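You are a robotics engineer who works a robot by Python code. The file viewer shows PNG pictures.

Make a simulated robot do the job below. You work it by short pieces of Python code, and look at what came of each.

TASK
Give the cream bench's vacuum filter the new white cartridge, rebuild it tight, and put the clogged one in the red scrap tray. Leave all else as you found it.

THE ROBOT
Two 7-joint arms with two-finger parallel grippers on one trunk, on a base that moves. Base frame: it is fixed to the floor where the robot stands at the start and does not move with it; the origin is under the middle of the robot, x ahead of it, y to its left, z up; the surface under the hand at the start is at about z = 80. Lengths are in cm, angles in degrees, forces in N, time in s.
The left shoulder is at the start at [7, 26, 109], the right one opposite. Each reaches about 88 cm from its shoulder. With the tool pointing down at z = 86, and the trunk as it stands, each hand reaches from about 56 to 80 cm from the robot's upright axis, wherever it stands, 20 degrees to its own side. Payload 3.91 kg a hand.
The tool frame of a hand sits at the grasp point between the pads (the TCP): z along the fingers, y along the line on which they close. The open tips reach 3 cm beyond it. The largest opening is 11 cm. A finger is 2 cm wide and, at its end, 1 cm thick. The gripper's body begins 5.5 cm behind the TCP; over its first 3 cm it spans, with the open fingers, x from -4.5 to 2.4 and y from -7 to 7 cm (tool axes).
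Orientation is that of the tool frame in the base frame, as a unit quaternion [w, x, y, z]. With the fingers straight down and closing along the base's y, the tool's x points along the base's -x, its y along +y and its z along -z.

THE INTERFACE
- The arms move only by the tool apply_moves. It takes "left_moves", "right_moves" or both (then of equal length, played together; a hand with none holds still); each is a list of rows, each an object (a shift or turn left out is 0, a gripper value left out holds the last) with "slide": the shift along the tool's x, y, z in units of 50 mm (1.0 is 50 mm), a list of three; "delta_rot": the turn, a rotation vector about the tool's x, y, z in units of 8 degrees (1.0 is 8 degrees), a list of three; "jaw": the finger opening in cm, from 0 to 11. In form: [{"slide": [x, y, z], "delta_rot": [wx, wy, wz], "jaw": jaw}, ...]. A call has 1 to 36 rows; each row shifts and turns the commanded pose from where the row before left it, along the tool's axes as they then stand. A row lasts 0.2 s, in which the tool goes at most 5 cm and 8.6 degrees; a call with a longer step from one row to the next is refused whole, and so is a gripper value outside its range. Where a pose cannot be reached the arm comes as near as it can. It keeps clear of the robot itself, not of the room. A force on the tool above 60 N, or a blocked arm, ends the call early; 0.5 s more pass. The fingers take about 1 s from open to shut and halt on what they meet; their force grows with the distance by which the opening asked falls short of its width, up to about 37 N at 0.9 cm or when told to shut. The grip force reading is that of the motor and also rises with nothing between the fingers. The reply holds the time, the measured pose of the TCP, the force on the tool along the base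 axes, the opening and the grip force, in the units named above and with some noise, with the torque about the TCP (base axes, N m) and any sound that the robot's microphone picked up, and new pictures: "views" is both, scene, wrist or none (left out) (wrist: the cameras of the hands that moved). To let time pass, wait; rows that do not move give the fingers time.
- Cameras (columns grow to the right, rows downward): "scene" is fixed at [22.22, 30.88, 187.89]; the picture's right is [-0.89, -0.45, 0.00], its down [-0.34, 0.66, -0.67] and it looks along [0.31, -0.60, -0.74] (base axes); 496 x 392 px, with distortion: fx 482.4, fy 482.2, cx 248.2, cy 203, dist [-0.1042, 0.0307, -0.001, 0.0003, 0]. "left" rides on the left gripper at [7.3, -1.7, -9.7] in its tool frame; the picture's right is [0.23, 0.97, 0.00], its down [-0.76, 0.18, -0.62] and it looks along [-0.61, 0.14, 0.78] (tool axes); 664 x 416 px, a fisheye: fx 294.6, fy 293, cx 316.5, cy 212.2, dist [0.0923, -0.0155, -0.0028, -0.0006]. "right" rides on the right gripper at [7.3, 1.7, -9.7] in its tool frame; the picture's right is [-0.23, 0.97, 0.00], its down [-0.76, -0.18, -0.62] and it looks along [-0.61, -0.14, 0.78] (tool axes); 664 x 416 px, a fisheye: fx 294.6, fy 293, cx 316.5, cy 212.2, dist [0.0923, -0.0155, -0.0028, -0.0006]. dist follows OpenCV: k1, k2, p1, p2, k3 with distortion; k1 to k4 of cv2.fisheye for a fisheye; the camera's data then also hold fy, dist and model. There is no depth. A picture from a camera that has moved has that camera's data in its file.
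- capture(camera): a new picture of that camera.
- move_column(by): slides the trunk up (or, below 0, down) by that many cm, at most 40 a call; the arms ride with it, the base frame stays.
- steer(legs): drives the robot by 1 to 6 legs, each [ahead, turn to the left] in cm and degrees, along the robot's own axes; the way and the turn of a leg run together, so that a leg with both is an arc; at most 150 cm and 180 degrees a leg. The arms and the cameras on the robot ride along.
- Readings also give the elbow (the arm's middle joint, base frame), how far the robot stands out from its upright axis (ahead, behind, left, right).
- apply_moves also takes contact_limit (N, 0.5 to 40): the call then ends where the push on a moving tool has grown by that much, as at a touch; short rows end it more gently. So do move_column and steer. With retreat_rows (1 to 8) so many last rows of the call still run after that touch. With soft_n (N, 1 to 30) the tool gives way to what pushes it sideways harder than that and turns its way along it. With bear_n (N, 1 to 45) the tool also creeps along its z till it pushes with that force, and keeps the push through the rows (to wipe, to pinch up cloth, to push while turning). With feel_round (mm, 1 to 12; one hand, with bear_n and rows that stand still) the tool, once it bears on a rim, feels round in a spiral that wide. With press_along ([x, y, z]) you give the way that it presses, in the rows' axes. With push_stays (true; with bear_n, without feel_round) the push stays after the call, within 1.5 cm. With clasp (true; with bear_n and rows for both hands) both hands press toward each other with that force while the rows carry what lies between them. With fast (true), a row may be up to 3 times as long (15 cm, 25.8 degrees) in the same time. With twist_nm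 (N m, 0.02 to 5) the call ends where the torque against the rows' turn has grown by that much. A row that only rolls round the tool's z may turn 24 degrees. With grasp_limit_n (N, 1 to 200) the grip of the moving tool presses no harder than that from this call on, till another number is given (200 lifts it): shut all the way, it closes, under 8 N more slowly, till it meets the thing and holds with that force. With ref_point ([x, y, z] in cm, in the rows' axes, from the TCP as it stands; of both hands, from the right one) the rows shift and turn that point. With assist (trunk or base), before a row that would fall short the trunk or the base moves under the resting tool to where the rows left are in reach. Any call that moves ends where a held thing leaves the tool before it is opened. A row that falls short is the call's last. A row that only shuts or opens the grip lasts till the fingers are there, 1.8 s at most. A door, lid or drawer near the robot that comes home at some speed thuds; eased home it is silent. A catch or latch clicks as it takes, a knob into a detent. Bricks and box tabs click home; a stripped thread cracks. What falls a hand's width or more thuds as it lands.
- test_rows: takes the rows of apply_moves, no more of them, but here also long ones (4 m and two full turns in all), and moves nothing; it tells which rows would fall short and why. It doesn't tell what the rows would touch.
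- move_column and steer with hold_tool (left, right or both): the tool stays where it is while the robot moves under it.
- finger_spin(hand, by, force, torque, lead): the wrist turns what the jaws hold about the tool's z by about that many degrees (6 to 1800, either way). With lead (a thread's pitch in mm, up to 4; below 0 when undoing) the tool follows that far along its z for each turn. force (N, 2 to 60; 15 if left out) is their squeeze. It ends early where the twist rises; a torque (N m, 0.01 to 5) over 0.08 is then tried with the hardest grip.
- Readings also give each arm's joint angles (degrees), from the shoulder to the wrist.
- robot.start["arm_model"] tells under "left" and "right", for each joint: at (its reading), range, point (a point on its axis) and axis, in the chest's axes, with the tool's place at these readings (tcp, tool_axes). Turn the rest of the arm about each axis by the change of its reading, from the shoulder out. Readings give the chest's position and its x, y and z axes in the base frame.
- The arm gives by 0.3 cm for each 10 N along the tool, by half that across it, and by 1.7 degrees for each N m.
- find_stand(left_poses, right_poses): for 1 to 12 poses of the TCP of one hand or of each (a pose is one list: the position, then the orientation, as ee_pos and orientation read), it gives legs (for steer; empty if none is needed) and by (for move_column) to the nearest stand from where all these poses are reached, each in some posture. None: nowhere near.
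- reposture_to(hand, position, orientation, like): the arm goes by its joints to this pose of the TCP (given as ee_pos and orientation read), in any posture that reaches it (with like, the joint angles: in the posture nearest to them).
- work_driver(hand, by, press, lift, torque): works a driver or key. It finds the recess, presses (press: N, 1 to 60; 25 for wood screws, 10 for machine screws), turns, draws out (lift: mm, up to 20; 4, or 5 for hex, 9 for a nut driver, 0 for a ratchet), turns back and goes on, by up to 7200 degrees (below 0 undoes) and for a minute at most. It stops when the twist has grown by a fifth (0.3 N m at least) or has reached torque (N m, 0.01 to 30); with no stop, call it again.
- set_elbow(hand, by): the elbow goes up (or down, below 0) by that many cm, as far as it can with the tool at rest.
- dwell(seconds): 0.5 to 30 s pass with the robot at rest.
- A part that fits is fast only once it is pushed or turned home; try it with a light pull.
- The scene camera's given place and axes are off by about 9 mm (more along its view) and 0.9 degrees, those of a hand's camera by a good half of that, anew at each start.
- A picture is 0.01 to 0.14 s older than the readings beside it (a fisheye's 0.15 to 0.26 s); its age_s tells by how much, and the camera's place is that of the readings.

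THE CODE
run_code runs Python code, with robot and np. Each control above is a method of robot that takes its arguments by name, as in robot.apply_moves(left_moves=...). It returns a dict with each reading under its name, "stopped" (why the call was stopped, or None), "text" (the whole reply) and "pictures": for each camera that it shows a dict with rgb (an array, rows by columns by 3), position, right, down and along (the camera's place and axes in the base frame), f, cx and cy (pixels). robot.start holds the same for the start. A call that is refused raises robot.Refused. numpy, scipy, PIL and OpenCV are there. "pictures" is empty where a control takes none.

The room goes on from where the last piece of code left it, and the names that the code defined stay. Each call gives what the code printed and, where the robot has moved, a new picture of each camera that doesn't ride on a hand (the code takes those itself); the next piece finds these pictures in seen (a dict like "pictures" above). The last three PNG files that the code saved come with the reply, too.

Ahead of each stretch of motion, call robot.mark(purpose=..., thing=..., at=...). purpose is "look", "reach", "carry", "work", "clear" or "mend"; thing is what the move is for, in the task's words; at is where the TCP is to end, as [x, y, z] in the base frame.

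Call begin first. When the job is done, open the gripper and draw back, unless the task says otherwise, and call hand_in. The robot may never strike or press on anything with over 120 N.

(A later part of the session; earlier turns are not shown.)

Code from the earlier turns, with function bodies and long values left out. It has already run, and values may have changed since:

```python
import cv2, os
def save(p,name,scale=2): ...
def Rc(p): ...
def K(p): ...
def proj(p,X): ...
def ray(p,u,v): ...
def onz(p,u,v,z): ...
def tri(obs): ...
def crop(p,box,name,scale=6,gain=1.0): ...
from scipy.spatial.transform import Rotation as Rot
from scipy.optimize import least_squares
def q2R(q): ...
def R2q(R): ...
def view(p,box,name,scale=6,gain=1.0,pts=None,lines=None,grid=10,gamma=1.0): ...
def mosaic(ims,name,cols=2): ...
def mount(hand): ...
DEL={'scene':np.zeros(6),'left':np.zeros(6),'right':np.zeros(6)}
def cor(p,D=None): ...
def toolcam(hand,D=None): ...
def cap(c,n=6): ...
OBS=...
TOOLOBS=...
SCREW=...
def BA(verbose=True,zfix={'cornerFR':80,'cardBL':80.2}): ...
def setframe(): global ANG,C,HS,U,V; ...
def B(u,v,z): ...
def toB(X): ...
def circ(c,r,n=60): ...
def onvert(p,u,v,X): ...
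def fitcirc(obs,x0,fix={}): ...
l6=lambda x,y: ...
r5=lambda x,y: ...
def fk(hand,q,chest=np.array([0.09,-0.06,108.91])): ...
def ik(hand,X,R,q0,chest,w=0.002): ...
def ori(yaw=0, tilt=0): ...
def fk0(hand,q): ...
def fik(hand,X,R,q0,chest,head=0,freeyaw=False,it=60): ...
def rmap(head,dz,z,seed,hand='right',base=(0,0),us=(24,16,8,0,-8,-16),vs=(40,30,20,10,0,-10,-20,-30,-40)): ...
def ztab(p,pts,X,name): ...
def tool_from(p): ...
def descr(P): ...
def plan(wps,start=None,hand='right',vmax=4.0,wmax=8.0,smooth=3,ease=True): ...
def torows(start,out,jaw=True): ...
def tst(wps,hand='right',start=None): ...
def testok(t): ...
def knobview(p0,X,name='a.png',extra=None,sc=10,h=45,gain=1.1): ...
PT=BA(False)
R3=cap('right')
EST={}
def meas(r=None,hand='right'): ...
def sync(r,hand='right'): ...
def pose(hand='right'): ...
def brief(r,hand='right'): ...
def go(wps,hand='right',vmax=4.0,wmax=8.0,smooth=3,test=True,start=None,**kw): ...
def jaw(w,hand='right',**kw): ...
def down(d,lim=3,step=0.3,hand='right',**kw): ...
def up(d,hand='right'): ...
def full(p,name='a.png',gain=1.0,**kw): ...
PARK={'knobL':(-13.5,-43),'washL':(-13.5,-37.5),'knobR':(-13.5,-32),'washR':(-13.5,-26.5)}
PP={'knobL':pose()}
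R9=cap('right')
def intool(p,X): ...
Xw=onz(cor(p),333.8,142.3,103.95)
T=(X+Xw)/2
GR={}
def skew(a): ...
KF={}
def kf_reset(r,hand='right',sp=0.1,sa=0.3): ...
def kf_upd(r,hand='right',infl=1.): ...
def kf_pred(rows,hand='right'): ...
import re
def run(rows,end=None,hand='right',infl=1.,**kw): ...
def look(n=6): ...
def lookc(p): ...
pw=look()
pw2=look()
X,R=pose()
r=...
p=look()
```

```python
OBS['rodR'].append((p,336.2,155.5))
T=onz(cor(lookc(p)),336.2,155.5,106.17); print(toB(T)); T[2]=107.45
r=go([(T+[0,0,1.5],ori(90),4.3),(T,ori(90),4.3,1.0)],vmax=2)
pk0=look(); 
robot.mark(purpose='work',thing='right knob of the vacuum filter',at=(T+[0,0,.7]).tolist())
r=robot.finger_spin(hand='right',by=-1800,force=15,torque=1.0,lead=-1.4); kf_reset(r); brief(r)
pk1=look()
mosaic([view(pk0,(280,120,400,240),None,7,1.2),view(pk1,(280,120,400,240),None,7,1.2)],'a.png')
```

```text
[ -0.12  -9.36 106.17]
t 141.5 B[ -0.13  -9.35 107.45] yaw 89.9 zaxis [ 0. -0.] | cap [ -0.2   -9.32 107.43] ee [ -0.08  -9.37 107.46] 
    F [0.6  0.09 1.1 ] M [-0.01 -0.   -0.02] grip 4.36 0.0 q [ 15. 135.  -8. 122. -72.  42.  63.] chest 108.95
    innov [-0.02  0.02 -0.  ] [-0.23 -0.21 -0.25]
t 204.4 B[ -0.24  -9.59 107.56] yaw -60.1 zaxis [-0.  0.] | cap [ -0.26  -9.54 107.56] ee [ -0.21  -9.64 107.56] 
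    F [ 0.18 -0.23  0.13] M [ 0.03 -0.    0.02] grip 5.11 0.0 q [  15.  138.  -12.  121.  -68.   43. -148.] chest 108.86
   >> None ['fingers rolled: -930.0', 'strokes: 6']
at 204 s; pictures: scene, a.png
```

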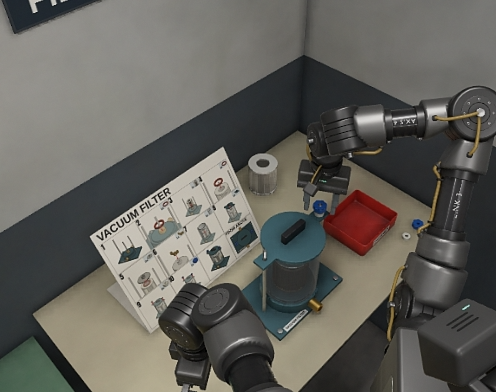

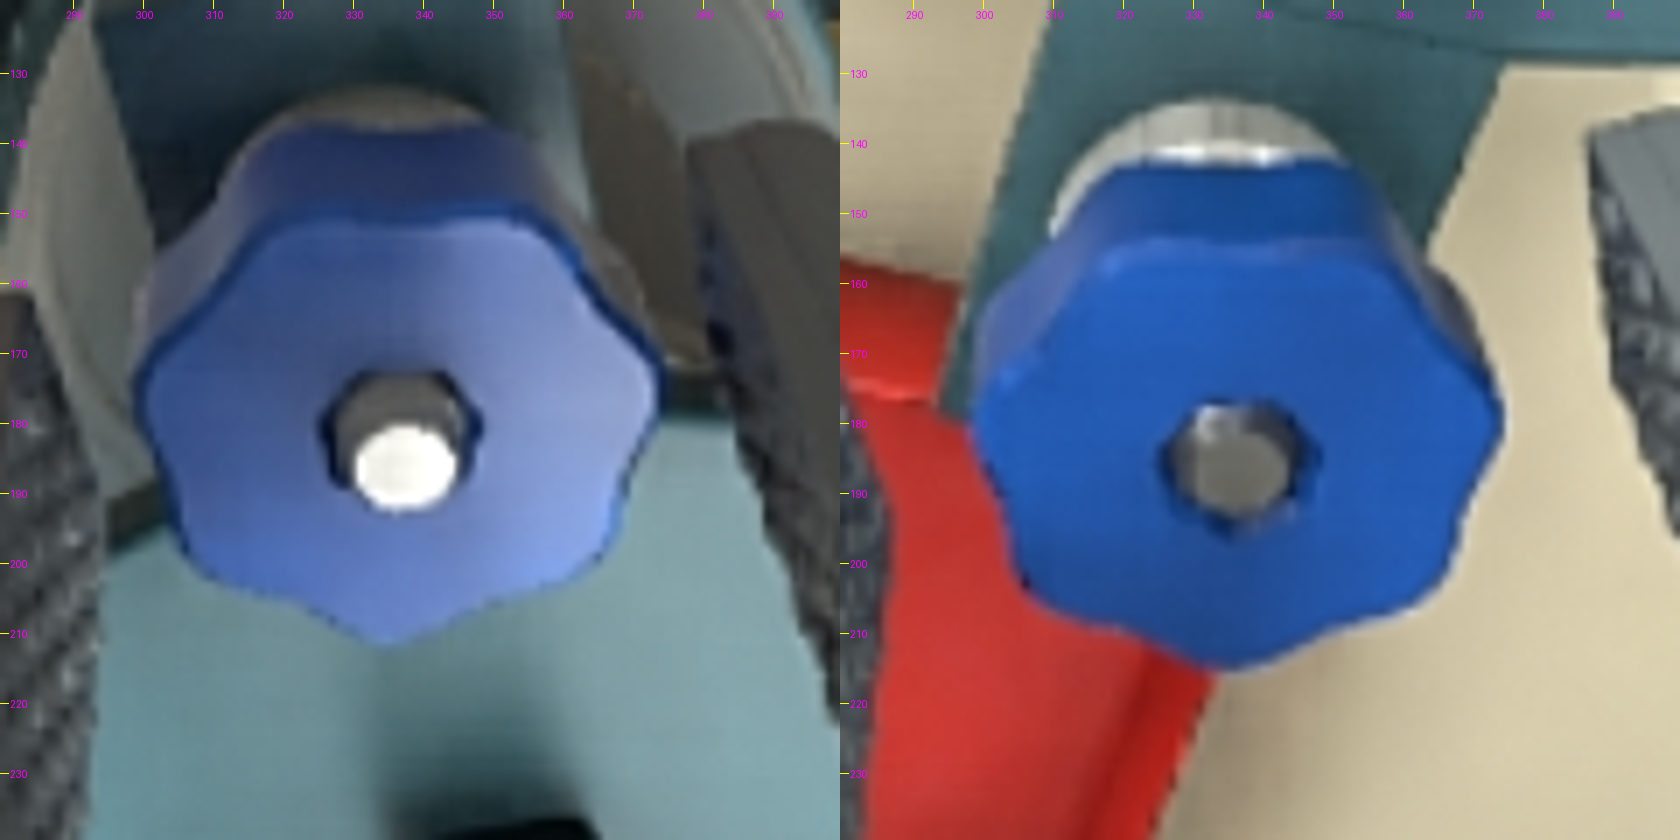

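```python
r=robot.finger_spin(hand='right',by=-1080,force=15,torque=1.0,lead=-1.25); kf_reset(r); brief(r)
pk1=look()
mosaic([view(pk0,(280,120,400,240),None,7,1.2),view(pk1,(280,120,400,240),None,7,1.2)],'a.png')
```

```text
t 247.9 B[ -0.11  -9.63 108.41] yaw -60.1 zaxis [-0.01 -0.  ] | cap [ -0.14  -9.62 108.38] ee [ -0.08  -9.63 108.43] 
    F [0.   0.32 0.3 ] M [-0.02  0.    0.  ] grip 3.31 13.7 q [  14.  139.  -11.  120.  -69.   44. -149.] chest 108.86
   >> it has come off its thread and is still held ['fingers rolled: -540.0', 'strokes: 4', 'stopped: it has come off its thread and is still held']
at 248 s; pictures: scene, a.png
```

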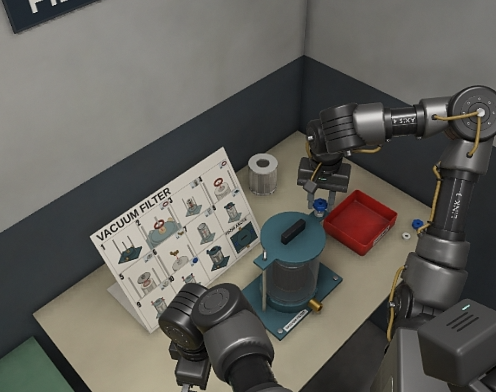

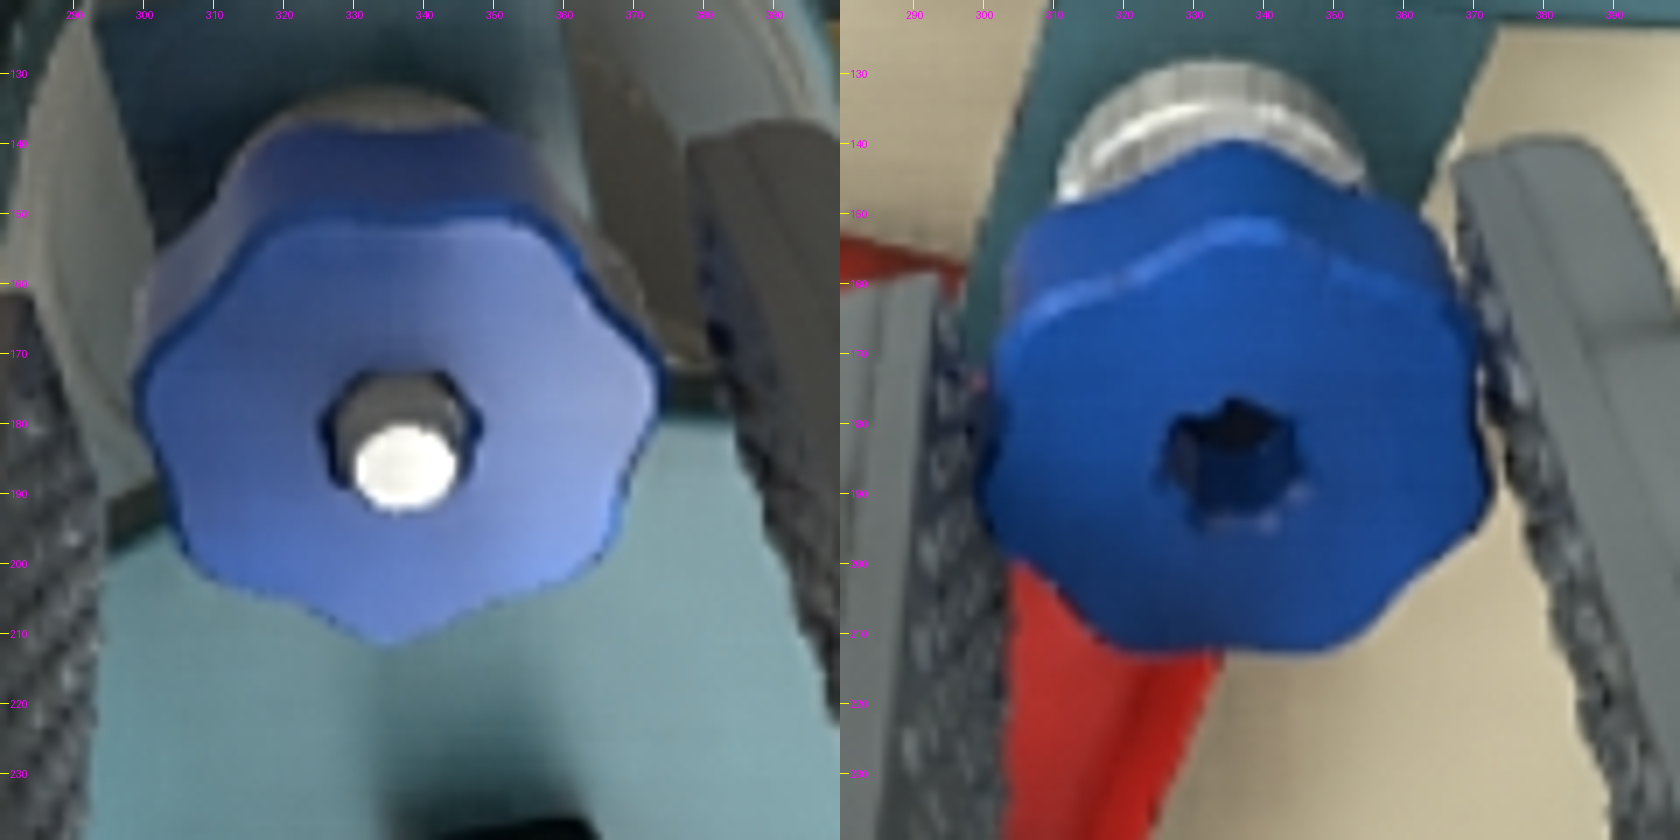

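```python
robot.mark(purpose='carry',thing='right knob of the vacuum filter',at=B(*PARK['knobR'],83.2).tolist())
X,R=pose()
r=go([(up(2.6),R,None,1.3),(B(-3,-14,111),ori(275)),(B(-11,-28,100),ori(215)),(B(-13.3,-32,88),ori(180)),(B(-13.3,-32,84.2),ori(180),None,1.5)])
r=down(1.6,3,0.2)
PP['knobR']=pose(); pw=look()
robot.mark(purpose='clear',thing='right knob of the vacuum filter',at=up(5).tolist())
r=jaw(4.5); pw2=look()
mosaic([view(pw,(270,100,460,240),None,5,1.4),view(pw2,(270,100,460,240),None,5,1.4)],'b.png')
robot.mark(purpose='reach',thing='right washer of the vacuum filter',at=B(0,-HS,106.25).tolist())
X,R=pose()
r=go([(up(4),R,None,2.5),(B(-11,-28,100),ori(180),4.0),(B(-4,-17,111),ori(180)),(B(-.5,-HS-1,111),ori(180)),(B(0,-HS,110),ori(180),None,2)])
p=look(); knobview(lookc(p),PT['rodR'],'a.png',extra=[(103.95,1.2),(103,1.2),(106.15,.3)])
```

```text
t 252.8 B[-13.25 -31.92  84.17] yaw 180.0 zaxis [-0.  0.] | cap [-13.3  -31.89  84.12] ee [-13.14 -31.86  84.18] 
    F [ 0.57 -0.76 -1.3 ] M [ 0.02 -0.    0.05] grip 3.31 13.1 q [ 60. 135. -88. 121. -63.   8. -67.] chest 108.83
    innov [ 0.08  0.12 -0.05] [-0.12  0.23 -0.04]
t 254.7 B[-13.3  -32.02  83.17] yaw 180.0 zaxis [-0. -0.] | cap [-13.35 -32.07  83.14] ee [-13.32 -32.15  83.2 ] 
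    F [-0.19  0.25  0.3 ] M [ 0.03  0.02 -0.02] grip 3.31 14.0 q [ 62. 134. -90. 121. -63.   6. -68.] chest 108.89
   >> stopped in row 7 (right hand): the force on the tool changed by as much as was asked; the commanded pose now lies on the row's line, as far along as the tool got ["stopped in row 7 (right hand): the force on the tool changed by as much as was asked; the commanded pose now lies on the row's line, as far along as the tool got"]
    innov [-0.08 -0.19  0.4 ] [-0.16  0.21 -0.05]
t 255.2 B[-13.3  -32.    83.13] yaw 180.0 zaxis [-0. -0.] | cap [-13.35 -31.98  83.09] ee [-13.24 -31.97  83.09] 
    F [ 0.26 -0.17  0.47] M [-0.03 -0.02  0.01] grip 4.53 0.1 q [ 62. 134. -90. 121. -63.   6. -68.] chest 108.89
    innov [ 0.01  0.04 -0.07] [-0.03  0.13 -0.08]
t 258.3 B[ -0.    -9.41 109.97] yaw 180.0 zaxis [-0.  0.] | cap [ -0.03  -9.48 109.88] ee [ -0.03  -9.53 109.95] 
    F [ 1.01 -0.19 -0.1 ] M [0.01 0.   0.02] grip 4.05 0.1 q [ 14. 141. -11. 118. -69.  46. -30.] chest 108.88
    innov [-0.03 -0.14 -0.09] [ 0.03  0.04 -0.  ]
at 258 s; pictures: scene, b.png, a.png
```

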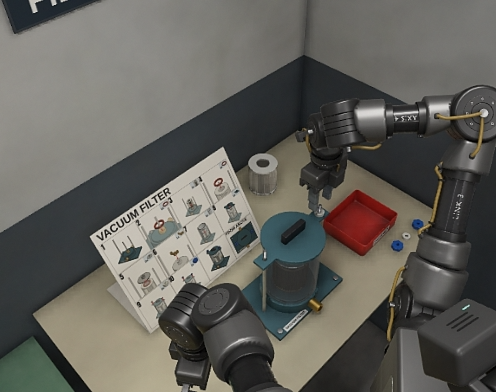

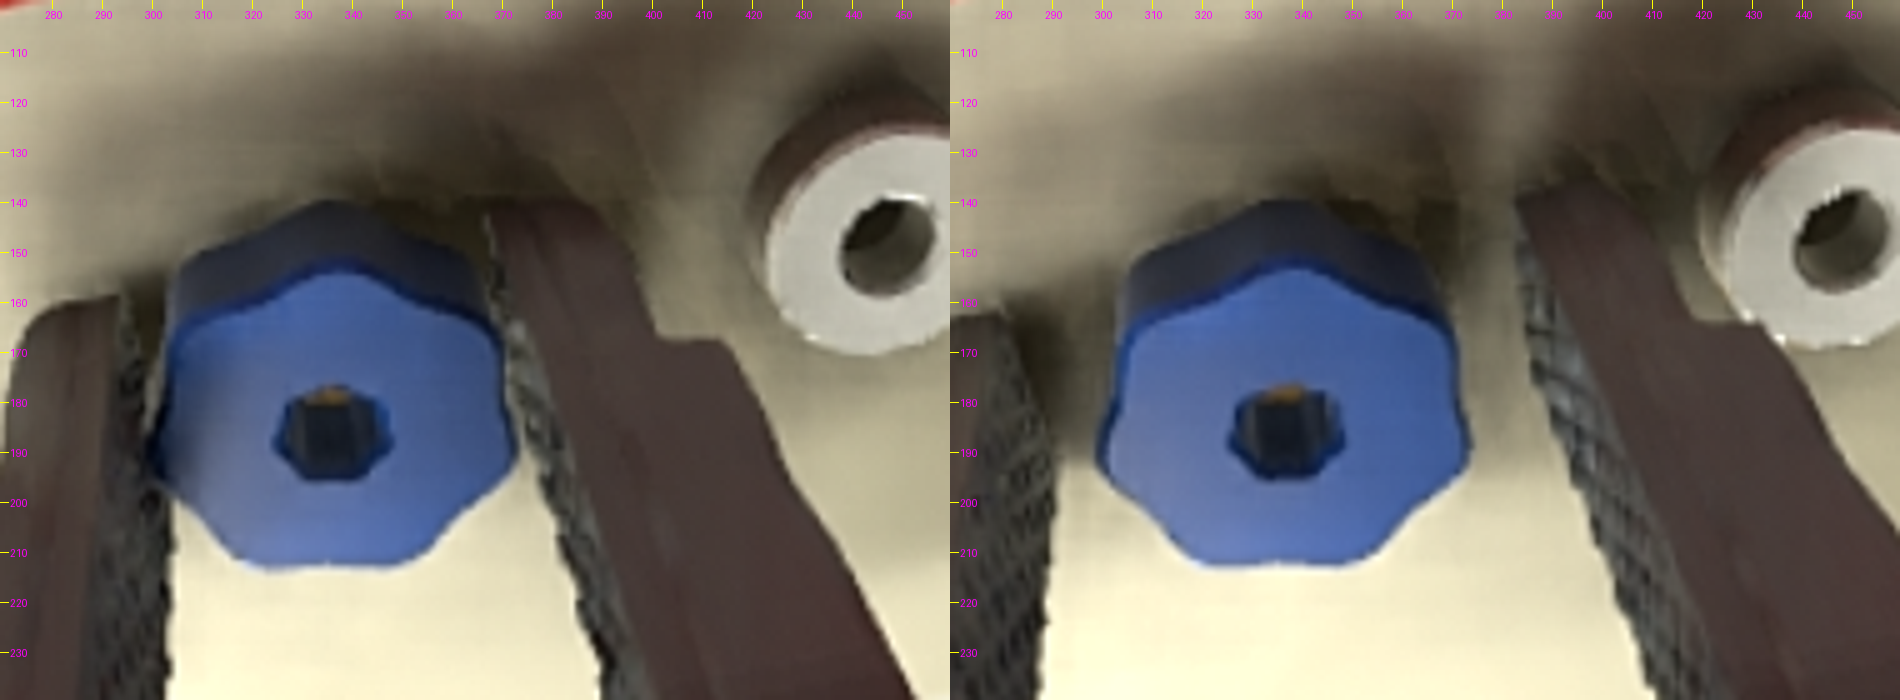

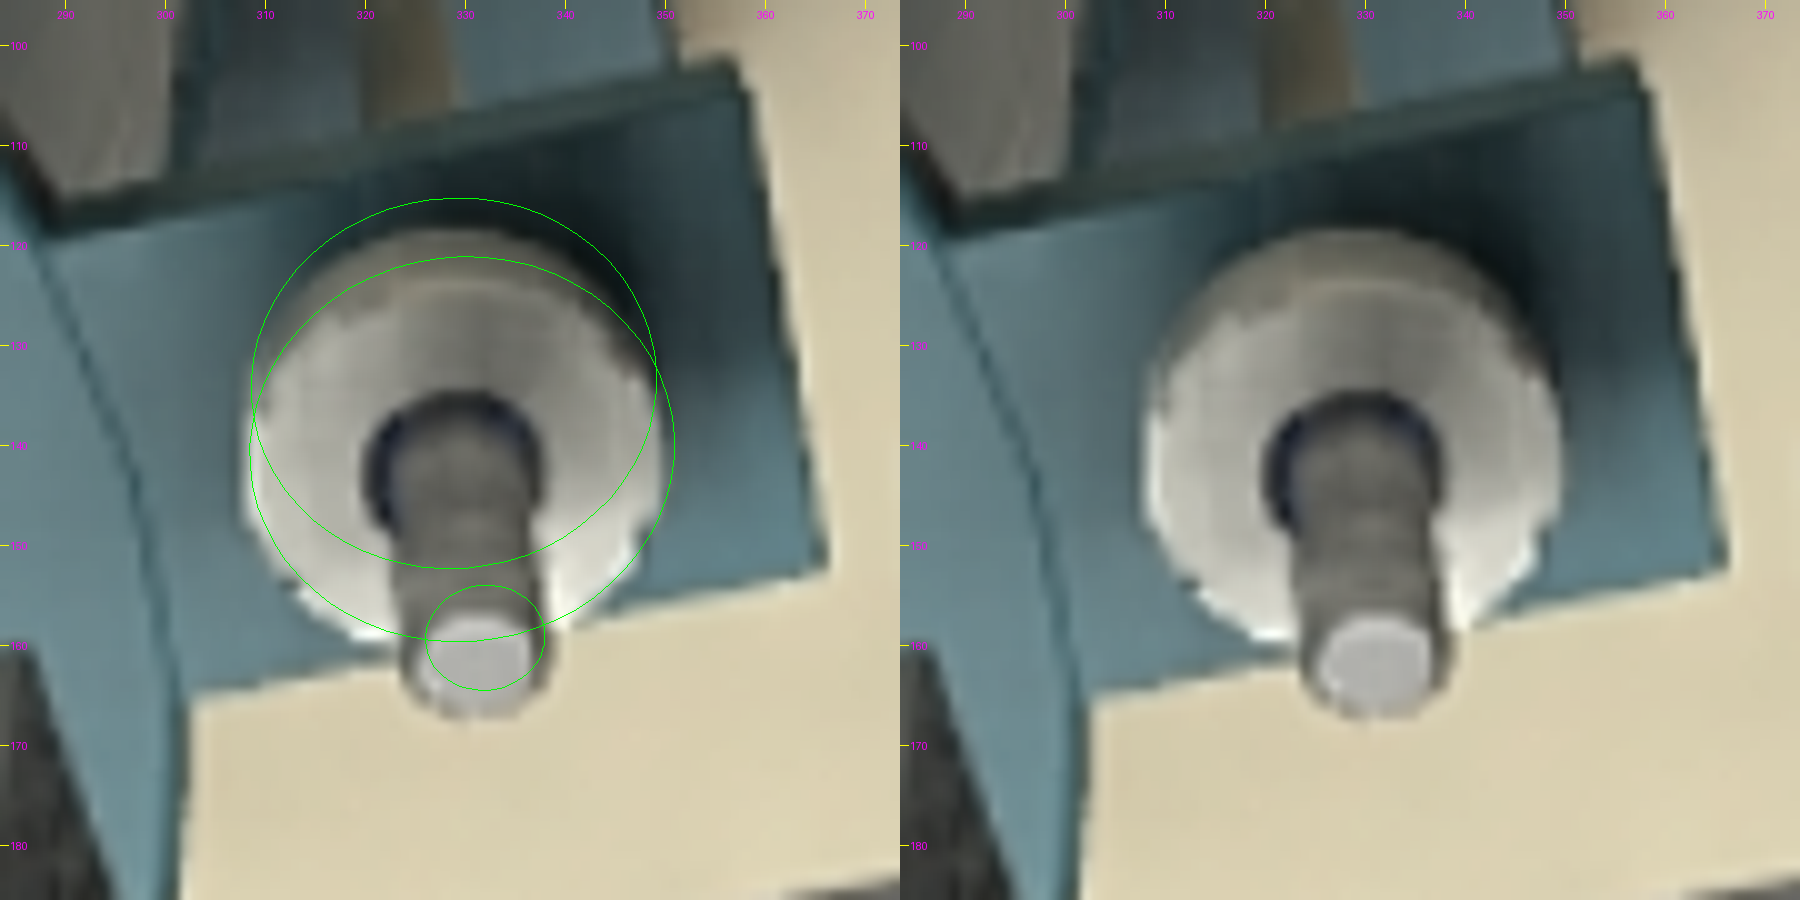

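```python
OBS['rodR'].append((p,331,161.8))
c=cor(lookc(p)); X=onz(c,331,161.8,106.15); Xw=onz(c,328.8,142.3,103.95); print(toB(X),toB(Xw))
T=(X+Xw)/2; T[2]=106.2
r=go([(T+[0,0,1.5],ori(180),3.8),(T,ori(180),3.8,1.0)],vmax=2)
pa=look()
r=jaw(0,grasp_limit_n=15,infl=2); GR['washR']=(pose(),look())
robot.mark(purpose='carry',thing='right washer of the vacuum filter',at=B(*PARK['washR'],83.2).tolist())
X,R=pose()
r=go([(up(4.4),R,None,1.2),(B(-3,-13.5,111),ori(180)),(B(-11,-24,100),ori(180)),(B(-13.2,-26.5,88),ori(180)),(B(-13.2,-26.5,84.2),ori(180),None,1.5)])
r=down(1.6,3,0.2)
PP['washR']=pose(); pw=look()
robot.mark(purpose='clear',thing='right washer of the vacuum filter',at=up(5).tolist())
r=jaw(3.6); pw2=look()
mosaic([view(pa,(270,100,400,240),None,5,1.2),view(GR['washR'][1],(270,100,400,240),None,5,1.2),view(pw,(270,100,400,240),None,5,1.4),view(pw2,(270,100,400,240),None,5,1.4)],'b.png')
```

```text
[ -0.13  -9.28 106.15] [ -0.06  -9.29 103.95]
t 260.2 B[ -0.11  -9.25 106.25] yaw -180.0 zaxis [0. 0.] | cap [ -0.17  -9.19 106.31] ee [ -0.09  -9.14 106.37] 
    F [-0.86 -0.28  0.  ] M [ 0.    0.   -0.01] grip 3.75 0.1 q [ 14. 137. -12. 123. -67.  41. -26.] chest 108.88
    innov [-0.04  0.12  0.14] [0.13 0.01 0.05]
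t 261.6 B[ -0.11  -9.27 106.26] yaw -180.0 zaxis [0. 0.] | cap [ -0.13  -9.48 106.37] ee [ -0.14  -9.46 106.38] 
    F [ 0.47 -3.42  1.25] M [-0.08 -0.04 -0.04] grip 2.34 13.3 q [ 14. 137. -12. 123. -68.  41. -26.] chest 108.88
    innov [-0.03 -0.22  0.13] [-0.29  0.03 -0.26]
t 265.4 B[-13.16 -26.5   84.16] yaw 180.0 zaxis [0. 0.] | cap [-13.05 -26.45  84.07] ee [-13.12 -26.55  84.07] 
    F [ 0.03 -0.73 -1.2 ] M [0.02 0.01 0.01] grip 2.32 12.4 q [ 61. 132. -84. 132. -66.   4. -55.] chest 108.77
    innov [ 0.12 -0.   -0.13] [-0.1  -0.02 -0.08]
t 267.5 B[-13.13 -26.52  82.96] yaw 180.0 zaxis [ 0. -0.] | cap [-13.23 -26.47  82.86] ee [-12.95 -26.64  83.06] 
    F [ 0.19 -0.57  0.1 ] M [ 0.01  0.01 -0.01] grip 2.32 13.0 q [ 62. 131. -87. 131. -64.   2. -56.] chest 108.77
   >> stopped in row 8 (right hand): the force on the tool changed by as much as was asked; the commanded pose now lies on the row's line, as far along as the tool got ["stopped in row 8 (right hand): the force on the tool changed by as much as was asked; the commanded pose now lies on the row's line, as far along as the tool got"]
    innov [ 0.07 -0.06  0.4 ] [-0.09  0.06 -0.05]
t 268.0 B[-13.15 -26.5   82.97] yaw 180.0 zaxis [ 0. -0.] | cap [-13.15 -26.39  83.03] ee [-13.2  -26.53  82.95] 
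    F [-0.16  0.14  0.82] M [0.02 0.02 0.03] grip 3.61 0.1 q [ 62. 131. -87. 131. -64.   2. -55.] chest 108.77
    innov [-0.05  0.07  0.03] [-0.07  0.07 -0.04]
at 268 s; pictures: scene, b.png
```

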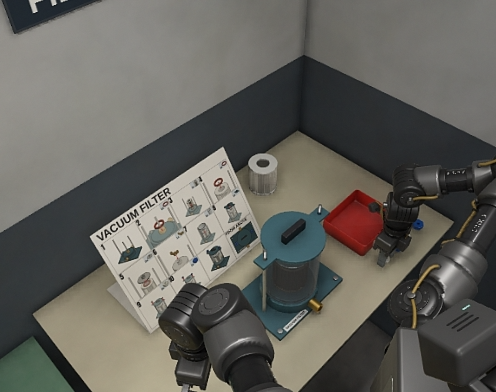

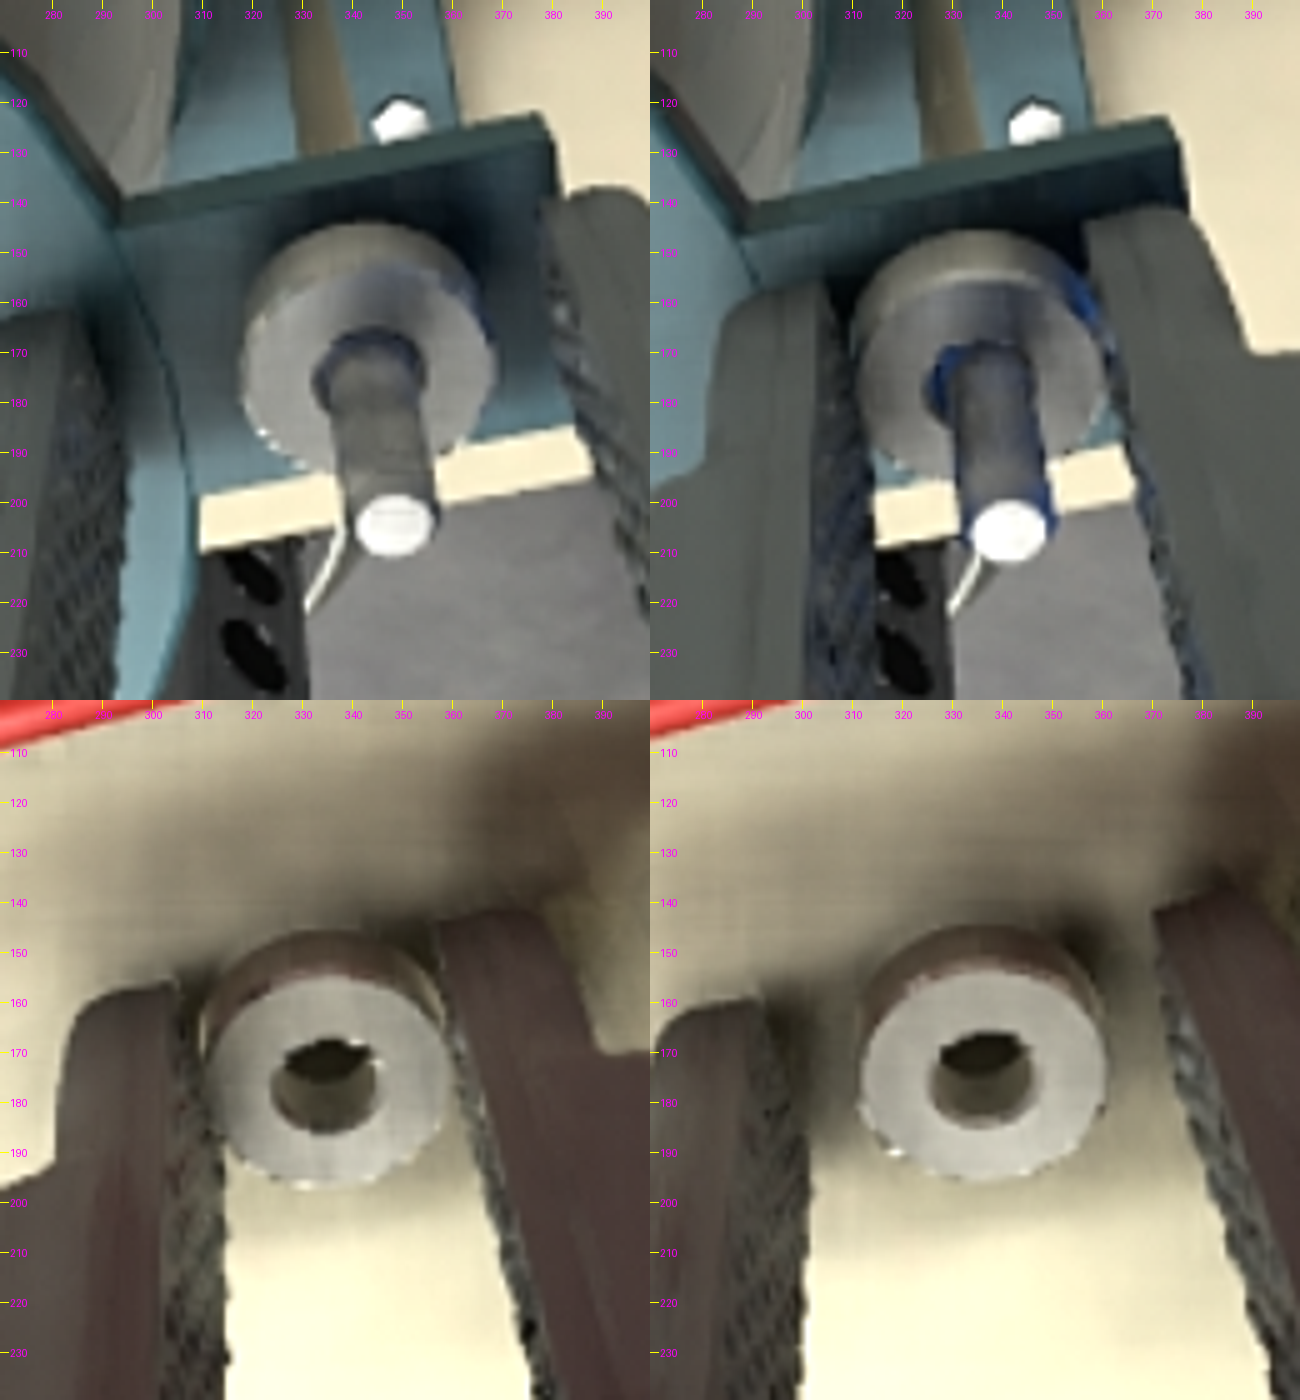

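```python
_plan=plan
def plan(wps,start=None,hand='right',vmax=4.0,wmax=8.0,smooth=3,ease=True):
    s,out=_plan(wps,start,hand,vmax,wmax,smooth)
    return s,out+[out[-1]]*SETTLE[0]
SETTLE=[1]
robot.mark(purpose='reach',thing='lid of the vacuum filter',at=B(0,0,106.7).tolist())
X,R=pose()
r=go([(up(4),R,None,2.5),(B(-12,-23,101),ori(180),6),(B(-7,-15,112),ori(180),8),(B(0,-.5,113),ori(180),8.8),(B(0,0,111.5),ori(180),None,2),(B(0,0,110),ori(180),None,1.5)])
p=look(); c=cor(p)
hb=np.array([B(a,b,105.7) for a,b in [(.65,3.5),(.65,-3.5),(-.65,-3.5),(-.65,3.5),(.65,3.5)]])
view(p,(130,40,560,260),'a.png',4,1.2,grid=20,lines=[proj(c,hb)]+[proj(c,circ(B(0,s*HS,z),r_)) for s in(-1,1) for z,r_ in[(106.15,.3),(103,.55)]]+[proj(c,circ(B(0,0,103),7.5))])
```

```text
t 271.9 B[ -0.04   0.01 110.01] yaw -180.0 zaxis [ 0. -0.] | cap [ -0.15  -0.01 110.05] ee [  0.01   0.06 109.98] 
    F [-0.51 -0.06 -0.5 ] M [0.02 0.01 0.01] grip 8.7 0.1 q [  4. 140.  10. 122. -67.  47. -11.] chest 108.76
    innov [-0.07  0.02  0.02] [-0.08 -0.18  0.08]
at 272 s; pictures: scene, a.png
```

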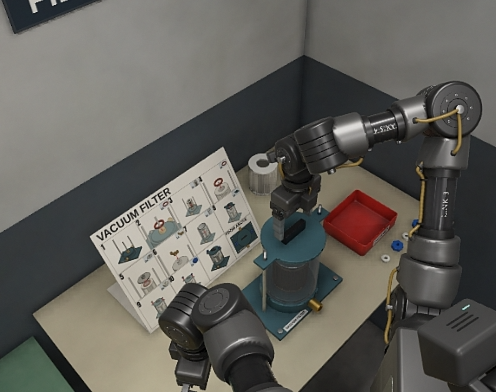

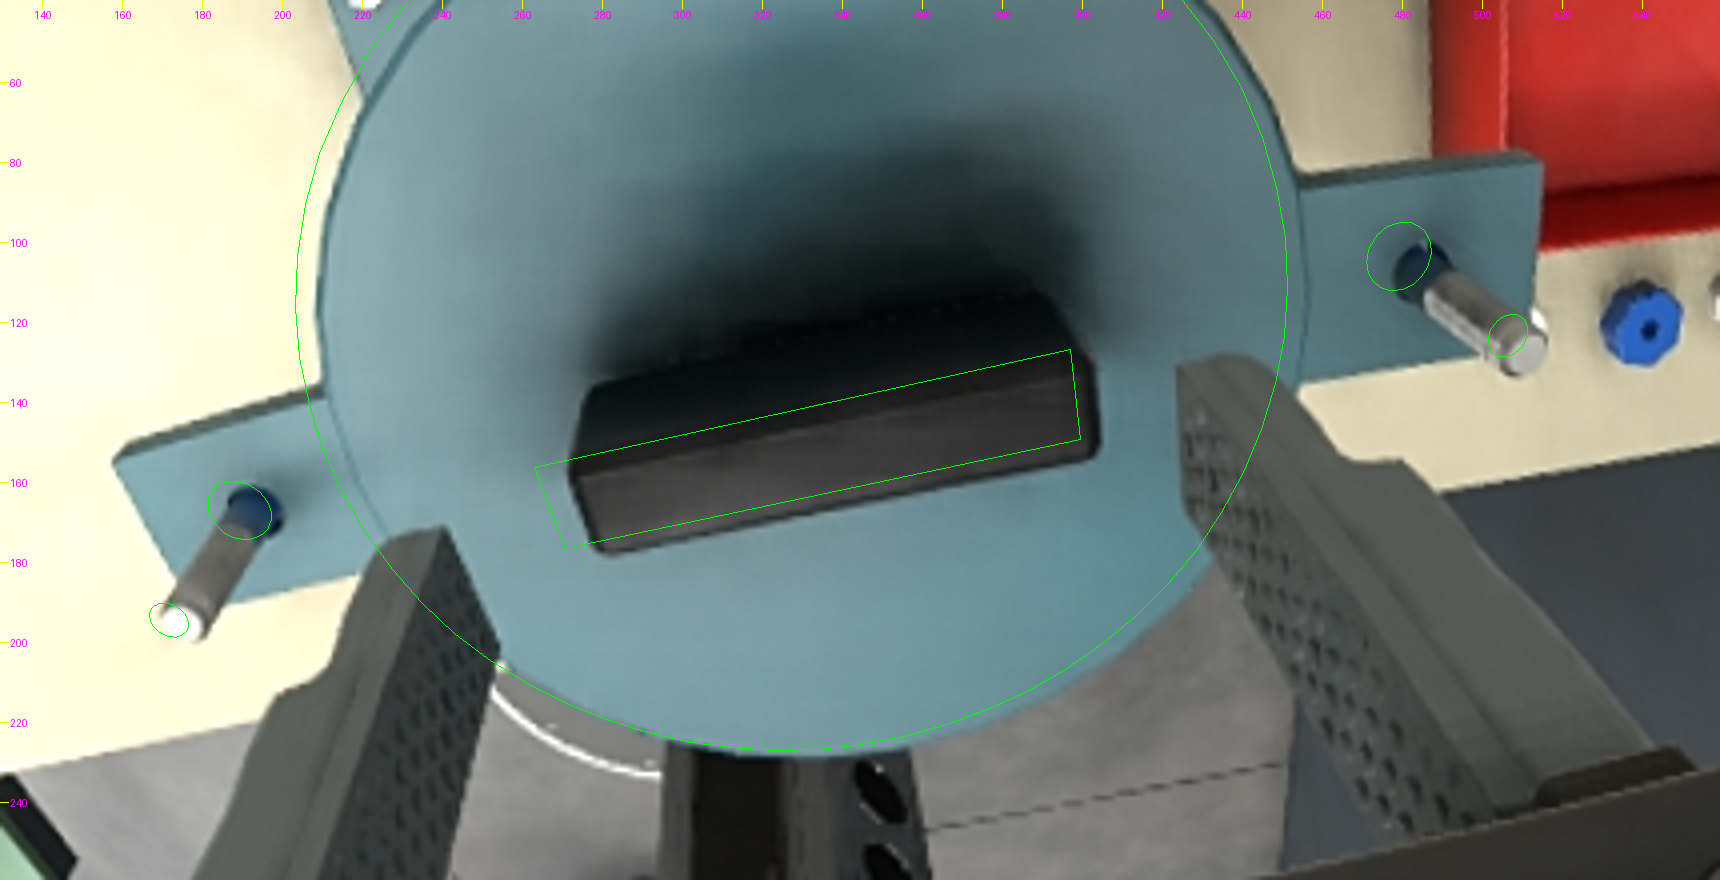

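```python
def shift(a,b,box):
    x0,y0,x1,y1=box
    A=a['rgb'][y0:y1,x0:x1].mean(2).astype(np.float32);Bm=b['rgb'][y0:y1,x0:x1].mean(2).astype(np.float32)
    w=np.eye(2,3,dtype=np.float32)
    cc,w=cv2.findTransformECC(A,Bm,w,cv2.MOTION_TRANSLATION,(3,100,1e-6),None,1); return w[:,2]
p1=look()
r=robot.dwell(seconds=0.5); brief(r)
p2=look()
for q in (p1,p2): print(q['age_s'],shift(p,q,(150,140,220,210)),shift(p,q,(450,70,530,140)))
c=cor(p2)
print(toB(onz(c,174.8,194.8,106.15)),toB(onz(c,510.8,127,106.15)))
i1=view(p2,(150,140,220,210),None,12,1.1);i2=view(p2,(455,70,525,140),None,12,1.1);mosaic([i1,i2],'a.png')
```

```text
t 272.4 B[ -0.04   0.01 110.01] yaw -180.0 zaxis [ 0. -0.] | cap [ -0.13  -0.01 110.06] ee [  0.02   0.07 109.98] 
    F [ 0.14  0.61 -0.15] M [-0.02 -0.05  0.03] grip 8.7 0.0 q [  4. 140.  10. 122. -67.  47. -11.] chest 108.76
0.185 [-0.  0.] [0. 0.]
0.197 [0.35 0.61] [0.99 0.61]
[ -0.05   9.2  106.15] [ -0.23  -9.65 106.15]
at 272 s; pictures: scene, a.png
```

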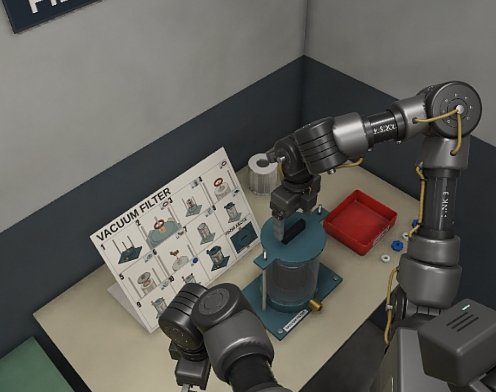

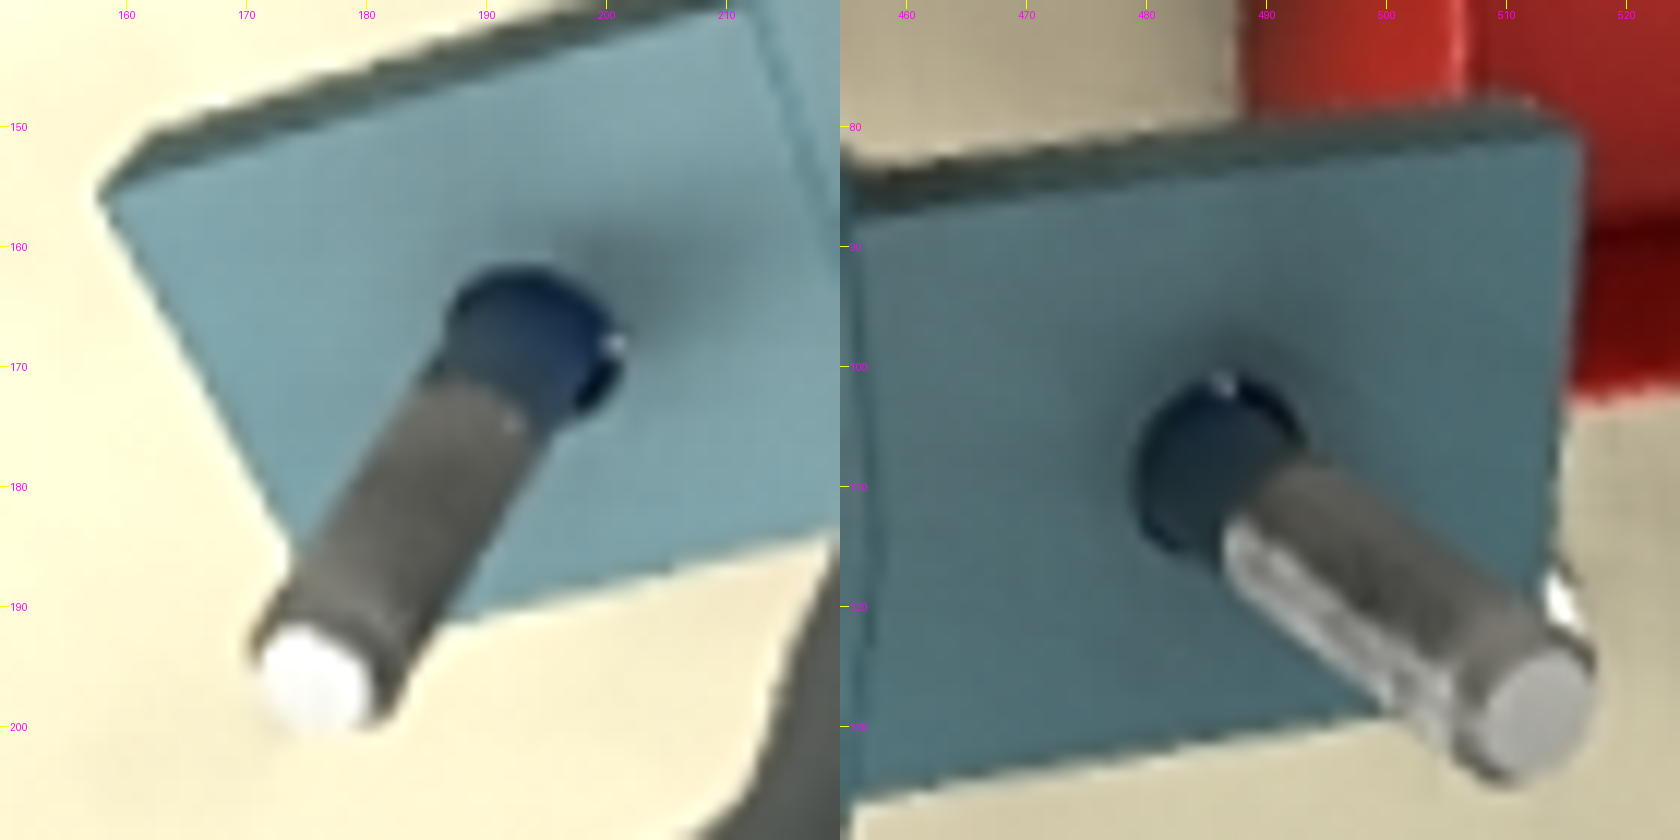

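```python
OBS['rodL']+=[(R3,338.2,189.2),(p2,175.5,196.2)]
OBS['rodR']+=[(pk0,337.3,186.3),(pa,348.2,204.5),(GR['washR'][1],341.2,205.7),(p2,512.2,128.7)]
OBS['holeL']=[(p2,193.8,168.5)];OBS.pop('holeL')
def BA2(verbose=True,zfix={'cornerFR':80,'cardBL':80.4,'cornerNL':80}):
    names=list(OBS); pics=[]
    for n in names:
        for p,u,v in OBS[n]:
            if p['cam']!='scene' and not any(p is q for q in pics): pics.append(p)
    x0=np.concatenate([DEL['scene'],DEL['left'],DEL['right'],[0.95,5.5,3.0],[2.35,4.5,-6.3,2.47]]+[tri([(cor(p),u,v) for p,u,v in OBS[n]])[0] for n in names]+[np.zeros(6*len(pics))])
    o=25+3*len(names)
    def res(x,show=False):
        D={'scene':x[:6],'left':x[6:12],'right':x[12:18]};f=x[18:21];sc=x[21:25];out=[]
        out+=list(x[:6]/np.array([.6,.6,1,.6,.6,.6]))+list(x[6:12]/.55)+list(x[12:18]/.55)
        out+=list((f-[1,5.5,3])/[.1,.03,.03]); out+=list((sc-[2.4,4.5,-6,2.5])/[.3,2,2,2])
        tc={h:toolcam(h,D) for h in ('left','right')}
        for h,(a,b),u,v in TOOLOBS: out+=list((proj(tc[h],[a*f[0],b*f[1],f[2]])-[u,v])/.4)
        for h,k,s,u,v in SCREW: out+=list((proj(tc[h],[sc[0],s*(sc[1] if k==0 else sc[3]),sc[2]])-[u,v])/.4)
        cache={}
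        for k,p in enumerate(pics):
            d=x[o+6*k:o+6*k+6]; out+=list(d/[.1,.1,.1,.15,.15,.15])
            q=cor(p,D); T=tool_from(p)[0]; Rd=Rot.from_rotvec(np.radians(d[3:])).as_matrix()
            q['position']=T+Rd@(q['position']-T)+d[:3]
            for kk in('right','down','along'): q[kk]=Rd@q[kk]
            cache[id(p)]=q
            if show: print(p['cam'],toB(T),d)
        for i,n in enumerate(names):
            X=x[25+3*i:28+3*i];es=[]
            for p,u,v in OBS[n]:
                if id(p) not in cache: cache[id(p)]=cor(p,D)
                e=proj(cache[id(p)],X)-[u,v]; out+=list(e/.5);es.append(e)
            if n in zfix: out.append((X[2]-zfix[n])/.4)
            if show: print(n,toB(X),np.abs(es).max())
        d=dict(zip(names,x[25:o].reshape(-1,3))); out.append((d['rodL'][2]-d['rodR'][2])/.02)
        return np.array(out)
    s=least_squares(res,x0); x=s.x; DEL['scene']=x[:6];DEL['left']=x[6:12];DEL['right']=x[12:18]
    if verbose: res(x,True); print(DEL,x[18:25])
    return {n:x[25+3*i:28+3*i] for i,n in enumerate(names)}
PT=BA2()
```

```text
right [ -0.25 -15.65 116.95] [-0.    0.04  0.08  0.06  0.02 -0.04]
right [  0.08  -9.56 110.56] [-0.06  0.02 -0.    0.    0.01  0.  ]
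right [ -0.03  -9.48 109.88] [-0.12 -0.07  0.04 -0.01  0.02  0.  ]
right [ -0.2   -9.32 107.43] [ 0.05 -0.06 -0.02 -0.   -0.    0.  ]
right [ -0.17  -9.19 106.31] [ 0.1   0.06 -0.06  0.   -0.    0.  ]
right [ -0.13  -9.48 106.37] [ 0.11  0.06 -0.06  0.   -0.   -0.  ]
right [ -0.13  -0.01 110.06] [ 0.15  0.12 -0.02  0.06 -0.04 -0.  ]
left [ -7.97  25.42 109.03] [-0.02 -0.05  0.05 -0.02 -0.04 -0.06]
right [  7.08  -0.01 116.96] [ 0.01 -0.01 -0.01  0.02  0.   -0.01]
right [ -0.01   9.41 110.59] [ 0.02 -0.04 -0.02 -0.01 -0.    0.  ]
right [  0.28   9.57 109.96] [-0.1  -0.05  0.04 -0.01  0.01 -0.  ]
right [  0.17   9.3  107.39] [-0.09  0.   -0.02  0.    0.    0.  ]
left [-11.37  37.42 109.09] [-0.05 -0.02 -0.03 -0.03  0.06 -0.  ]
rodR [ -0.16  -9.46 106.25] 0.679751375560727
rodL [  0.02   9.3  106.25] 0.4359577373190291
boltNR [ -7.23 -10.98  81.85] 0.1490119376446728
plateNL [-8.42 12.48 80.91] 0.19488512429586535
cart [ 31.85 -24.13  89.68] 0.22089030525734188
cornerFR [ 42.05 -53.31  79.93] 0.19682274589956705
cardBL [15.87 33.4  80.83] 0.20596588025966867
plateNR [ -8.63 -12.4   81.21] 0.04833854120363412
boltFR [  6.72 -11.18  81.63] 0.14210912672868403
cornerNL [-19.38  52.97  79.78] 0.15111106620014425
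boltNL [-7.   10.95 81.76] 0.5962079019436146
boltFL [ 7.19 10.67 81.21] 0.0763011300751657
{'scene': array([-0.15, -0.33, -1.77,  0.54,  0.01,  1.05]), 'left': array([ 0.43,  0.18, -0.25,  0.22,  0.01,  0.01]), 'right': array([-0.92,  0.14,  0.64,  0.21,  0.19,  0.98])} [ 0.94  5.53  3.    2.34  4.53 -6.36  2.48]
at 272 s; pictures: none, as the robot has not moved
```

```python
setframe(); ZR=106.25
c=cor(lookc(p2)); a=onz(c,175.5,196.2,ZR);b=onz(c,512.2,128.7,ZR); print(toB(a),toB(b))
T=(a+b)/2; T=0.7*T+0.3*B(0,0,0); T[2]=106.7
r=go([(T+[0,0,1.5],ori(180),8.5),(T,ori(180),8.5,1.0)],vmax=2)
pa=look()
r=jaw(0,grasp_limit_n=200,infl=2); GR['lid']=(pose(),look())
mosaic([view(q,(120,60,600,280),None,3,1.1,grid=20) for q in (pa,GR['lid'][1])],'a.png',1)
```

```text
[ 44.53 -34.59   0.  ] 9.38189617695856 -18.7542721899059
[  0.01   9.18 106.25] [ -0.02  -9.53 106.25]
t 274.2 B[ -0.02  -0.12 106.71] yaw -180.0 zaxis [0. 0.] | cap [ -0.12  -0.17 106.71] ee [  0.02  -0.06 106.76] 
    F [-0.22 -0.29  1.3 ] M [-0.01 -0.    0.01] grip 8.95 0.2 q [  2. 136.   9. 126. -66.  42.  -8.] chest 108.76
    innov [-0.05  0.01  0.03] [ 0.01 -0.2   0.06]
t 275.2 B[ -0.02  -0.12 106.71] yaw -180.0 zaxis [0. 0.] | cap [ -0.11  -0.15 106.68] ee [  0.03  -0.06 106.74] 
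    F [ 0.   -0.57  0.85] M [-0.61  0.14 -0.04] grip 6.97 37.0 q [  2. 136.   9. 126. -66.  42.  -7.] chest 108.76
    innov [-0.02  0.01 -0.  ] [-0.06 -0.16 -0.05]
at 275 s; pictures: scene, a.png
```

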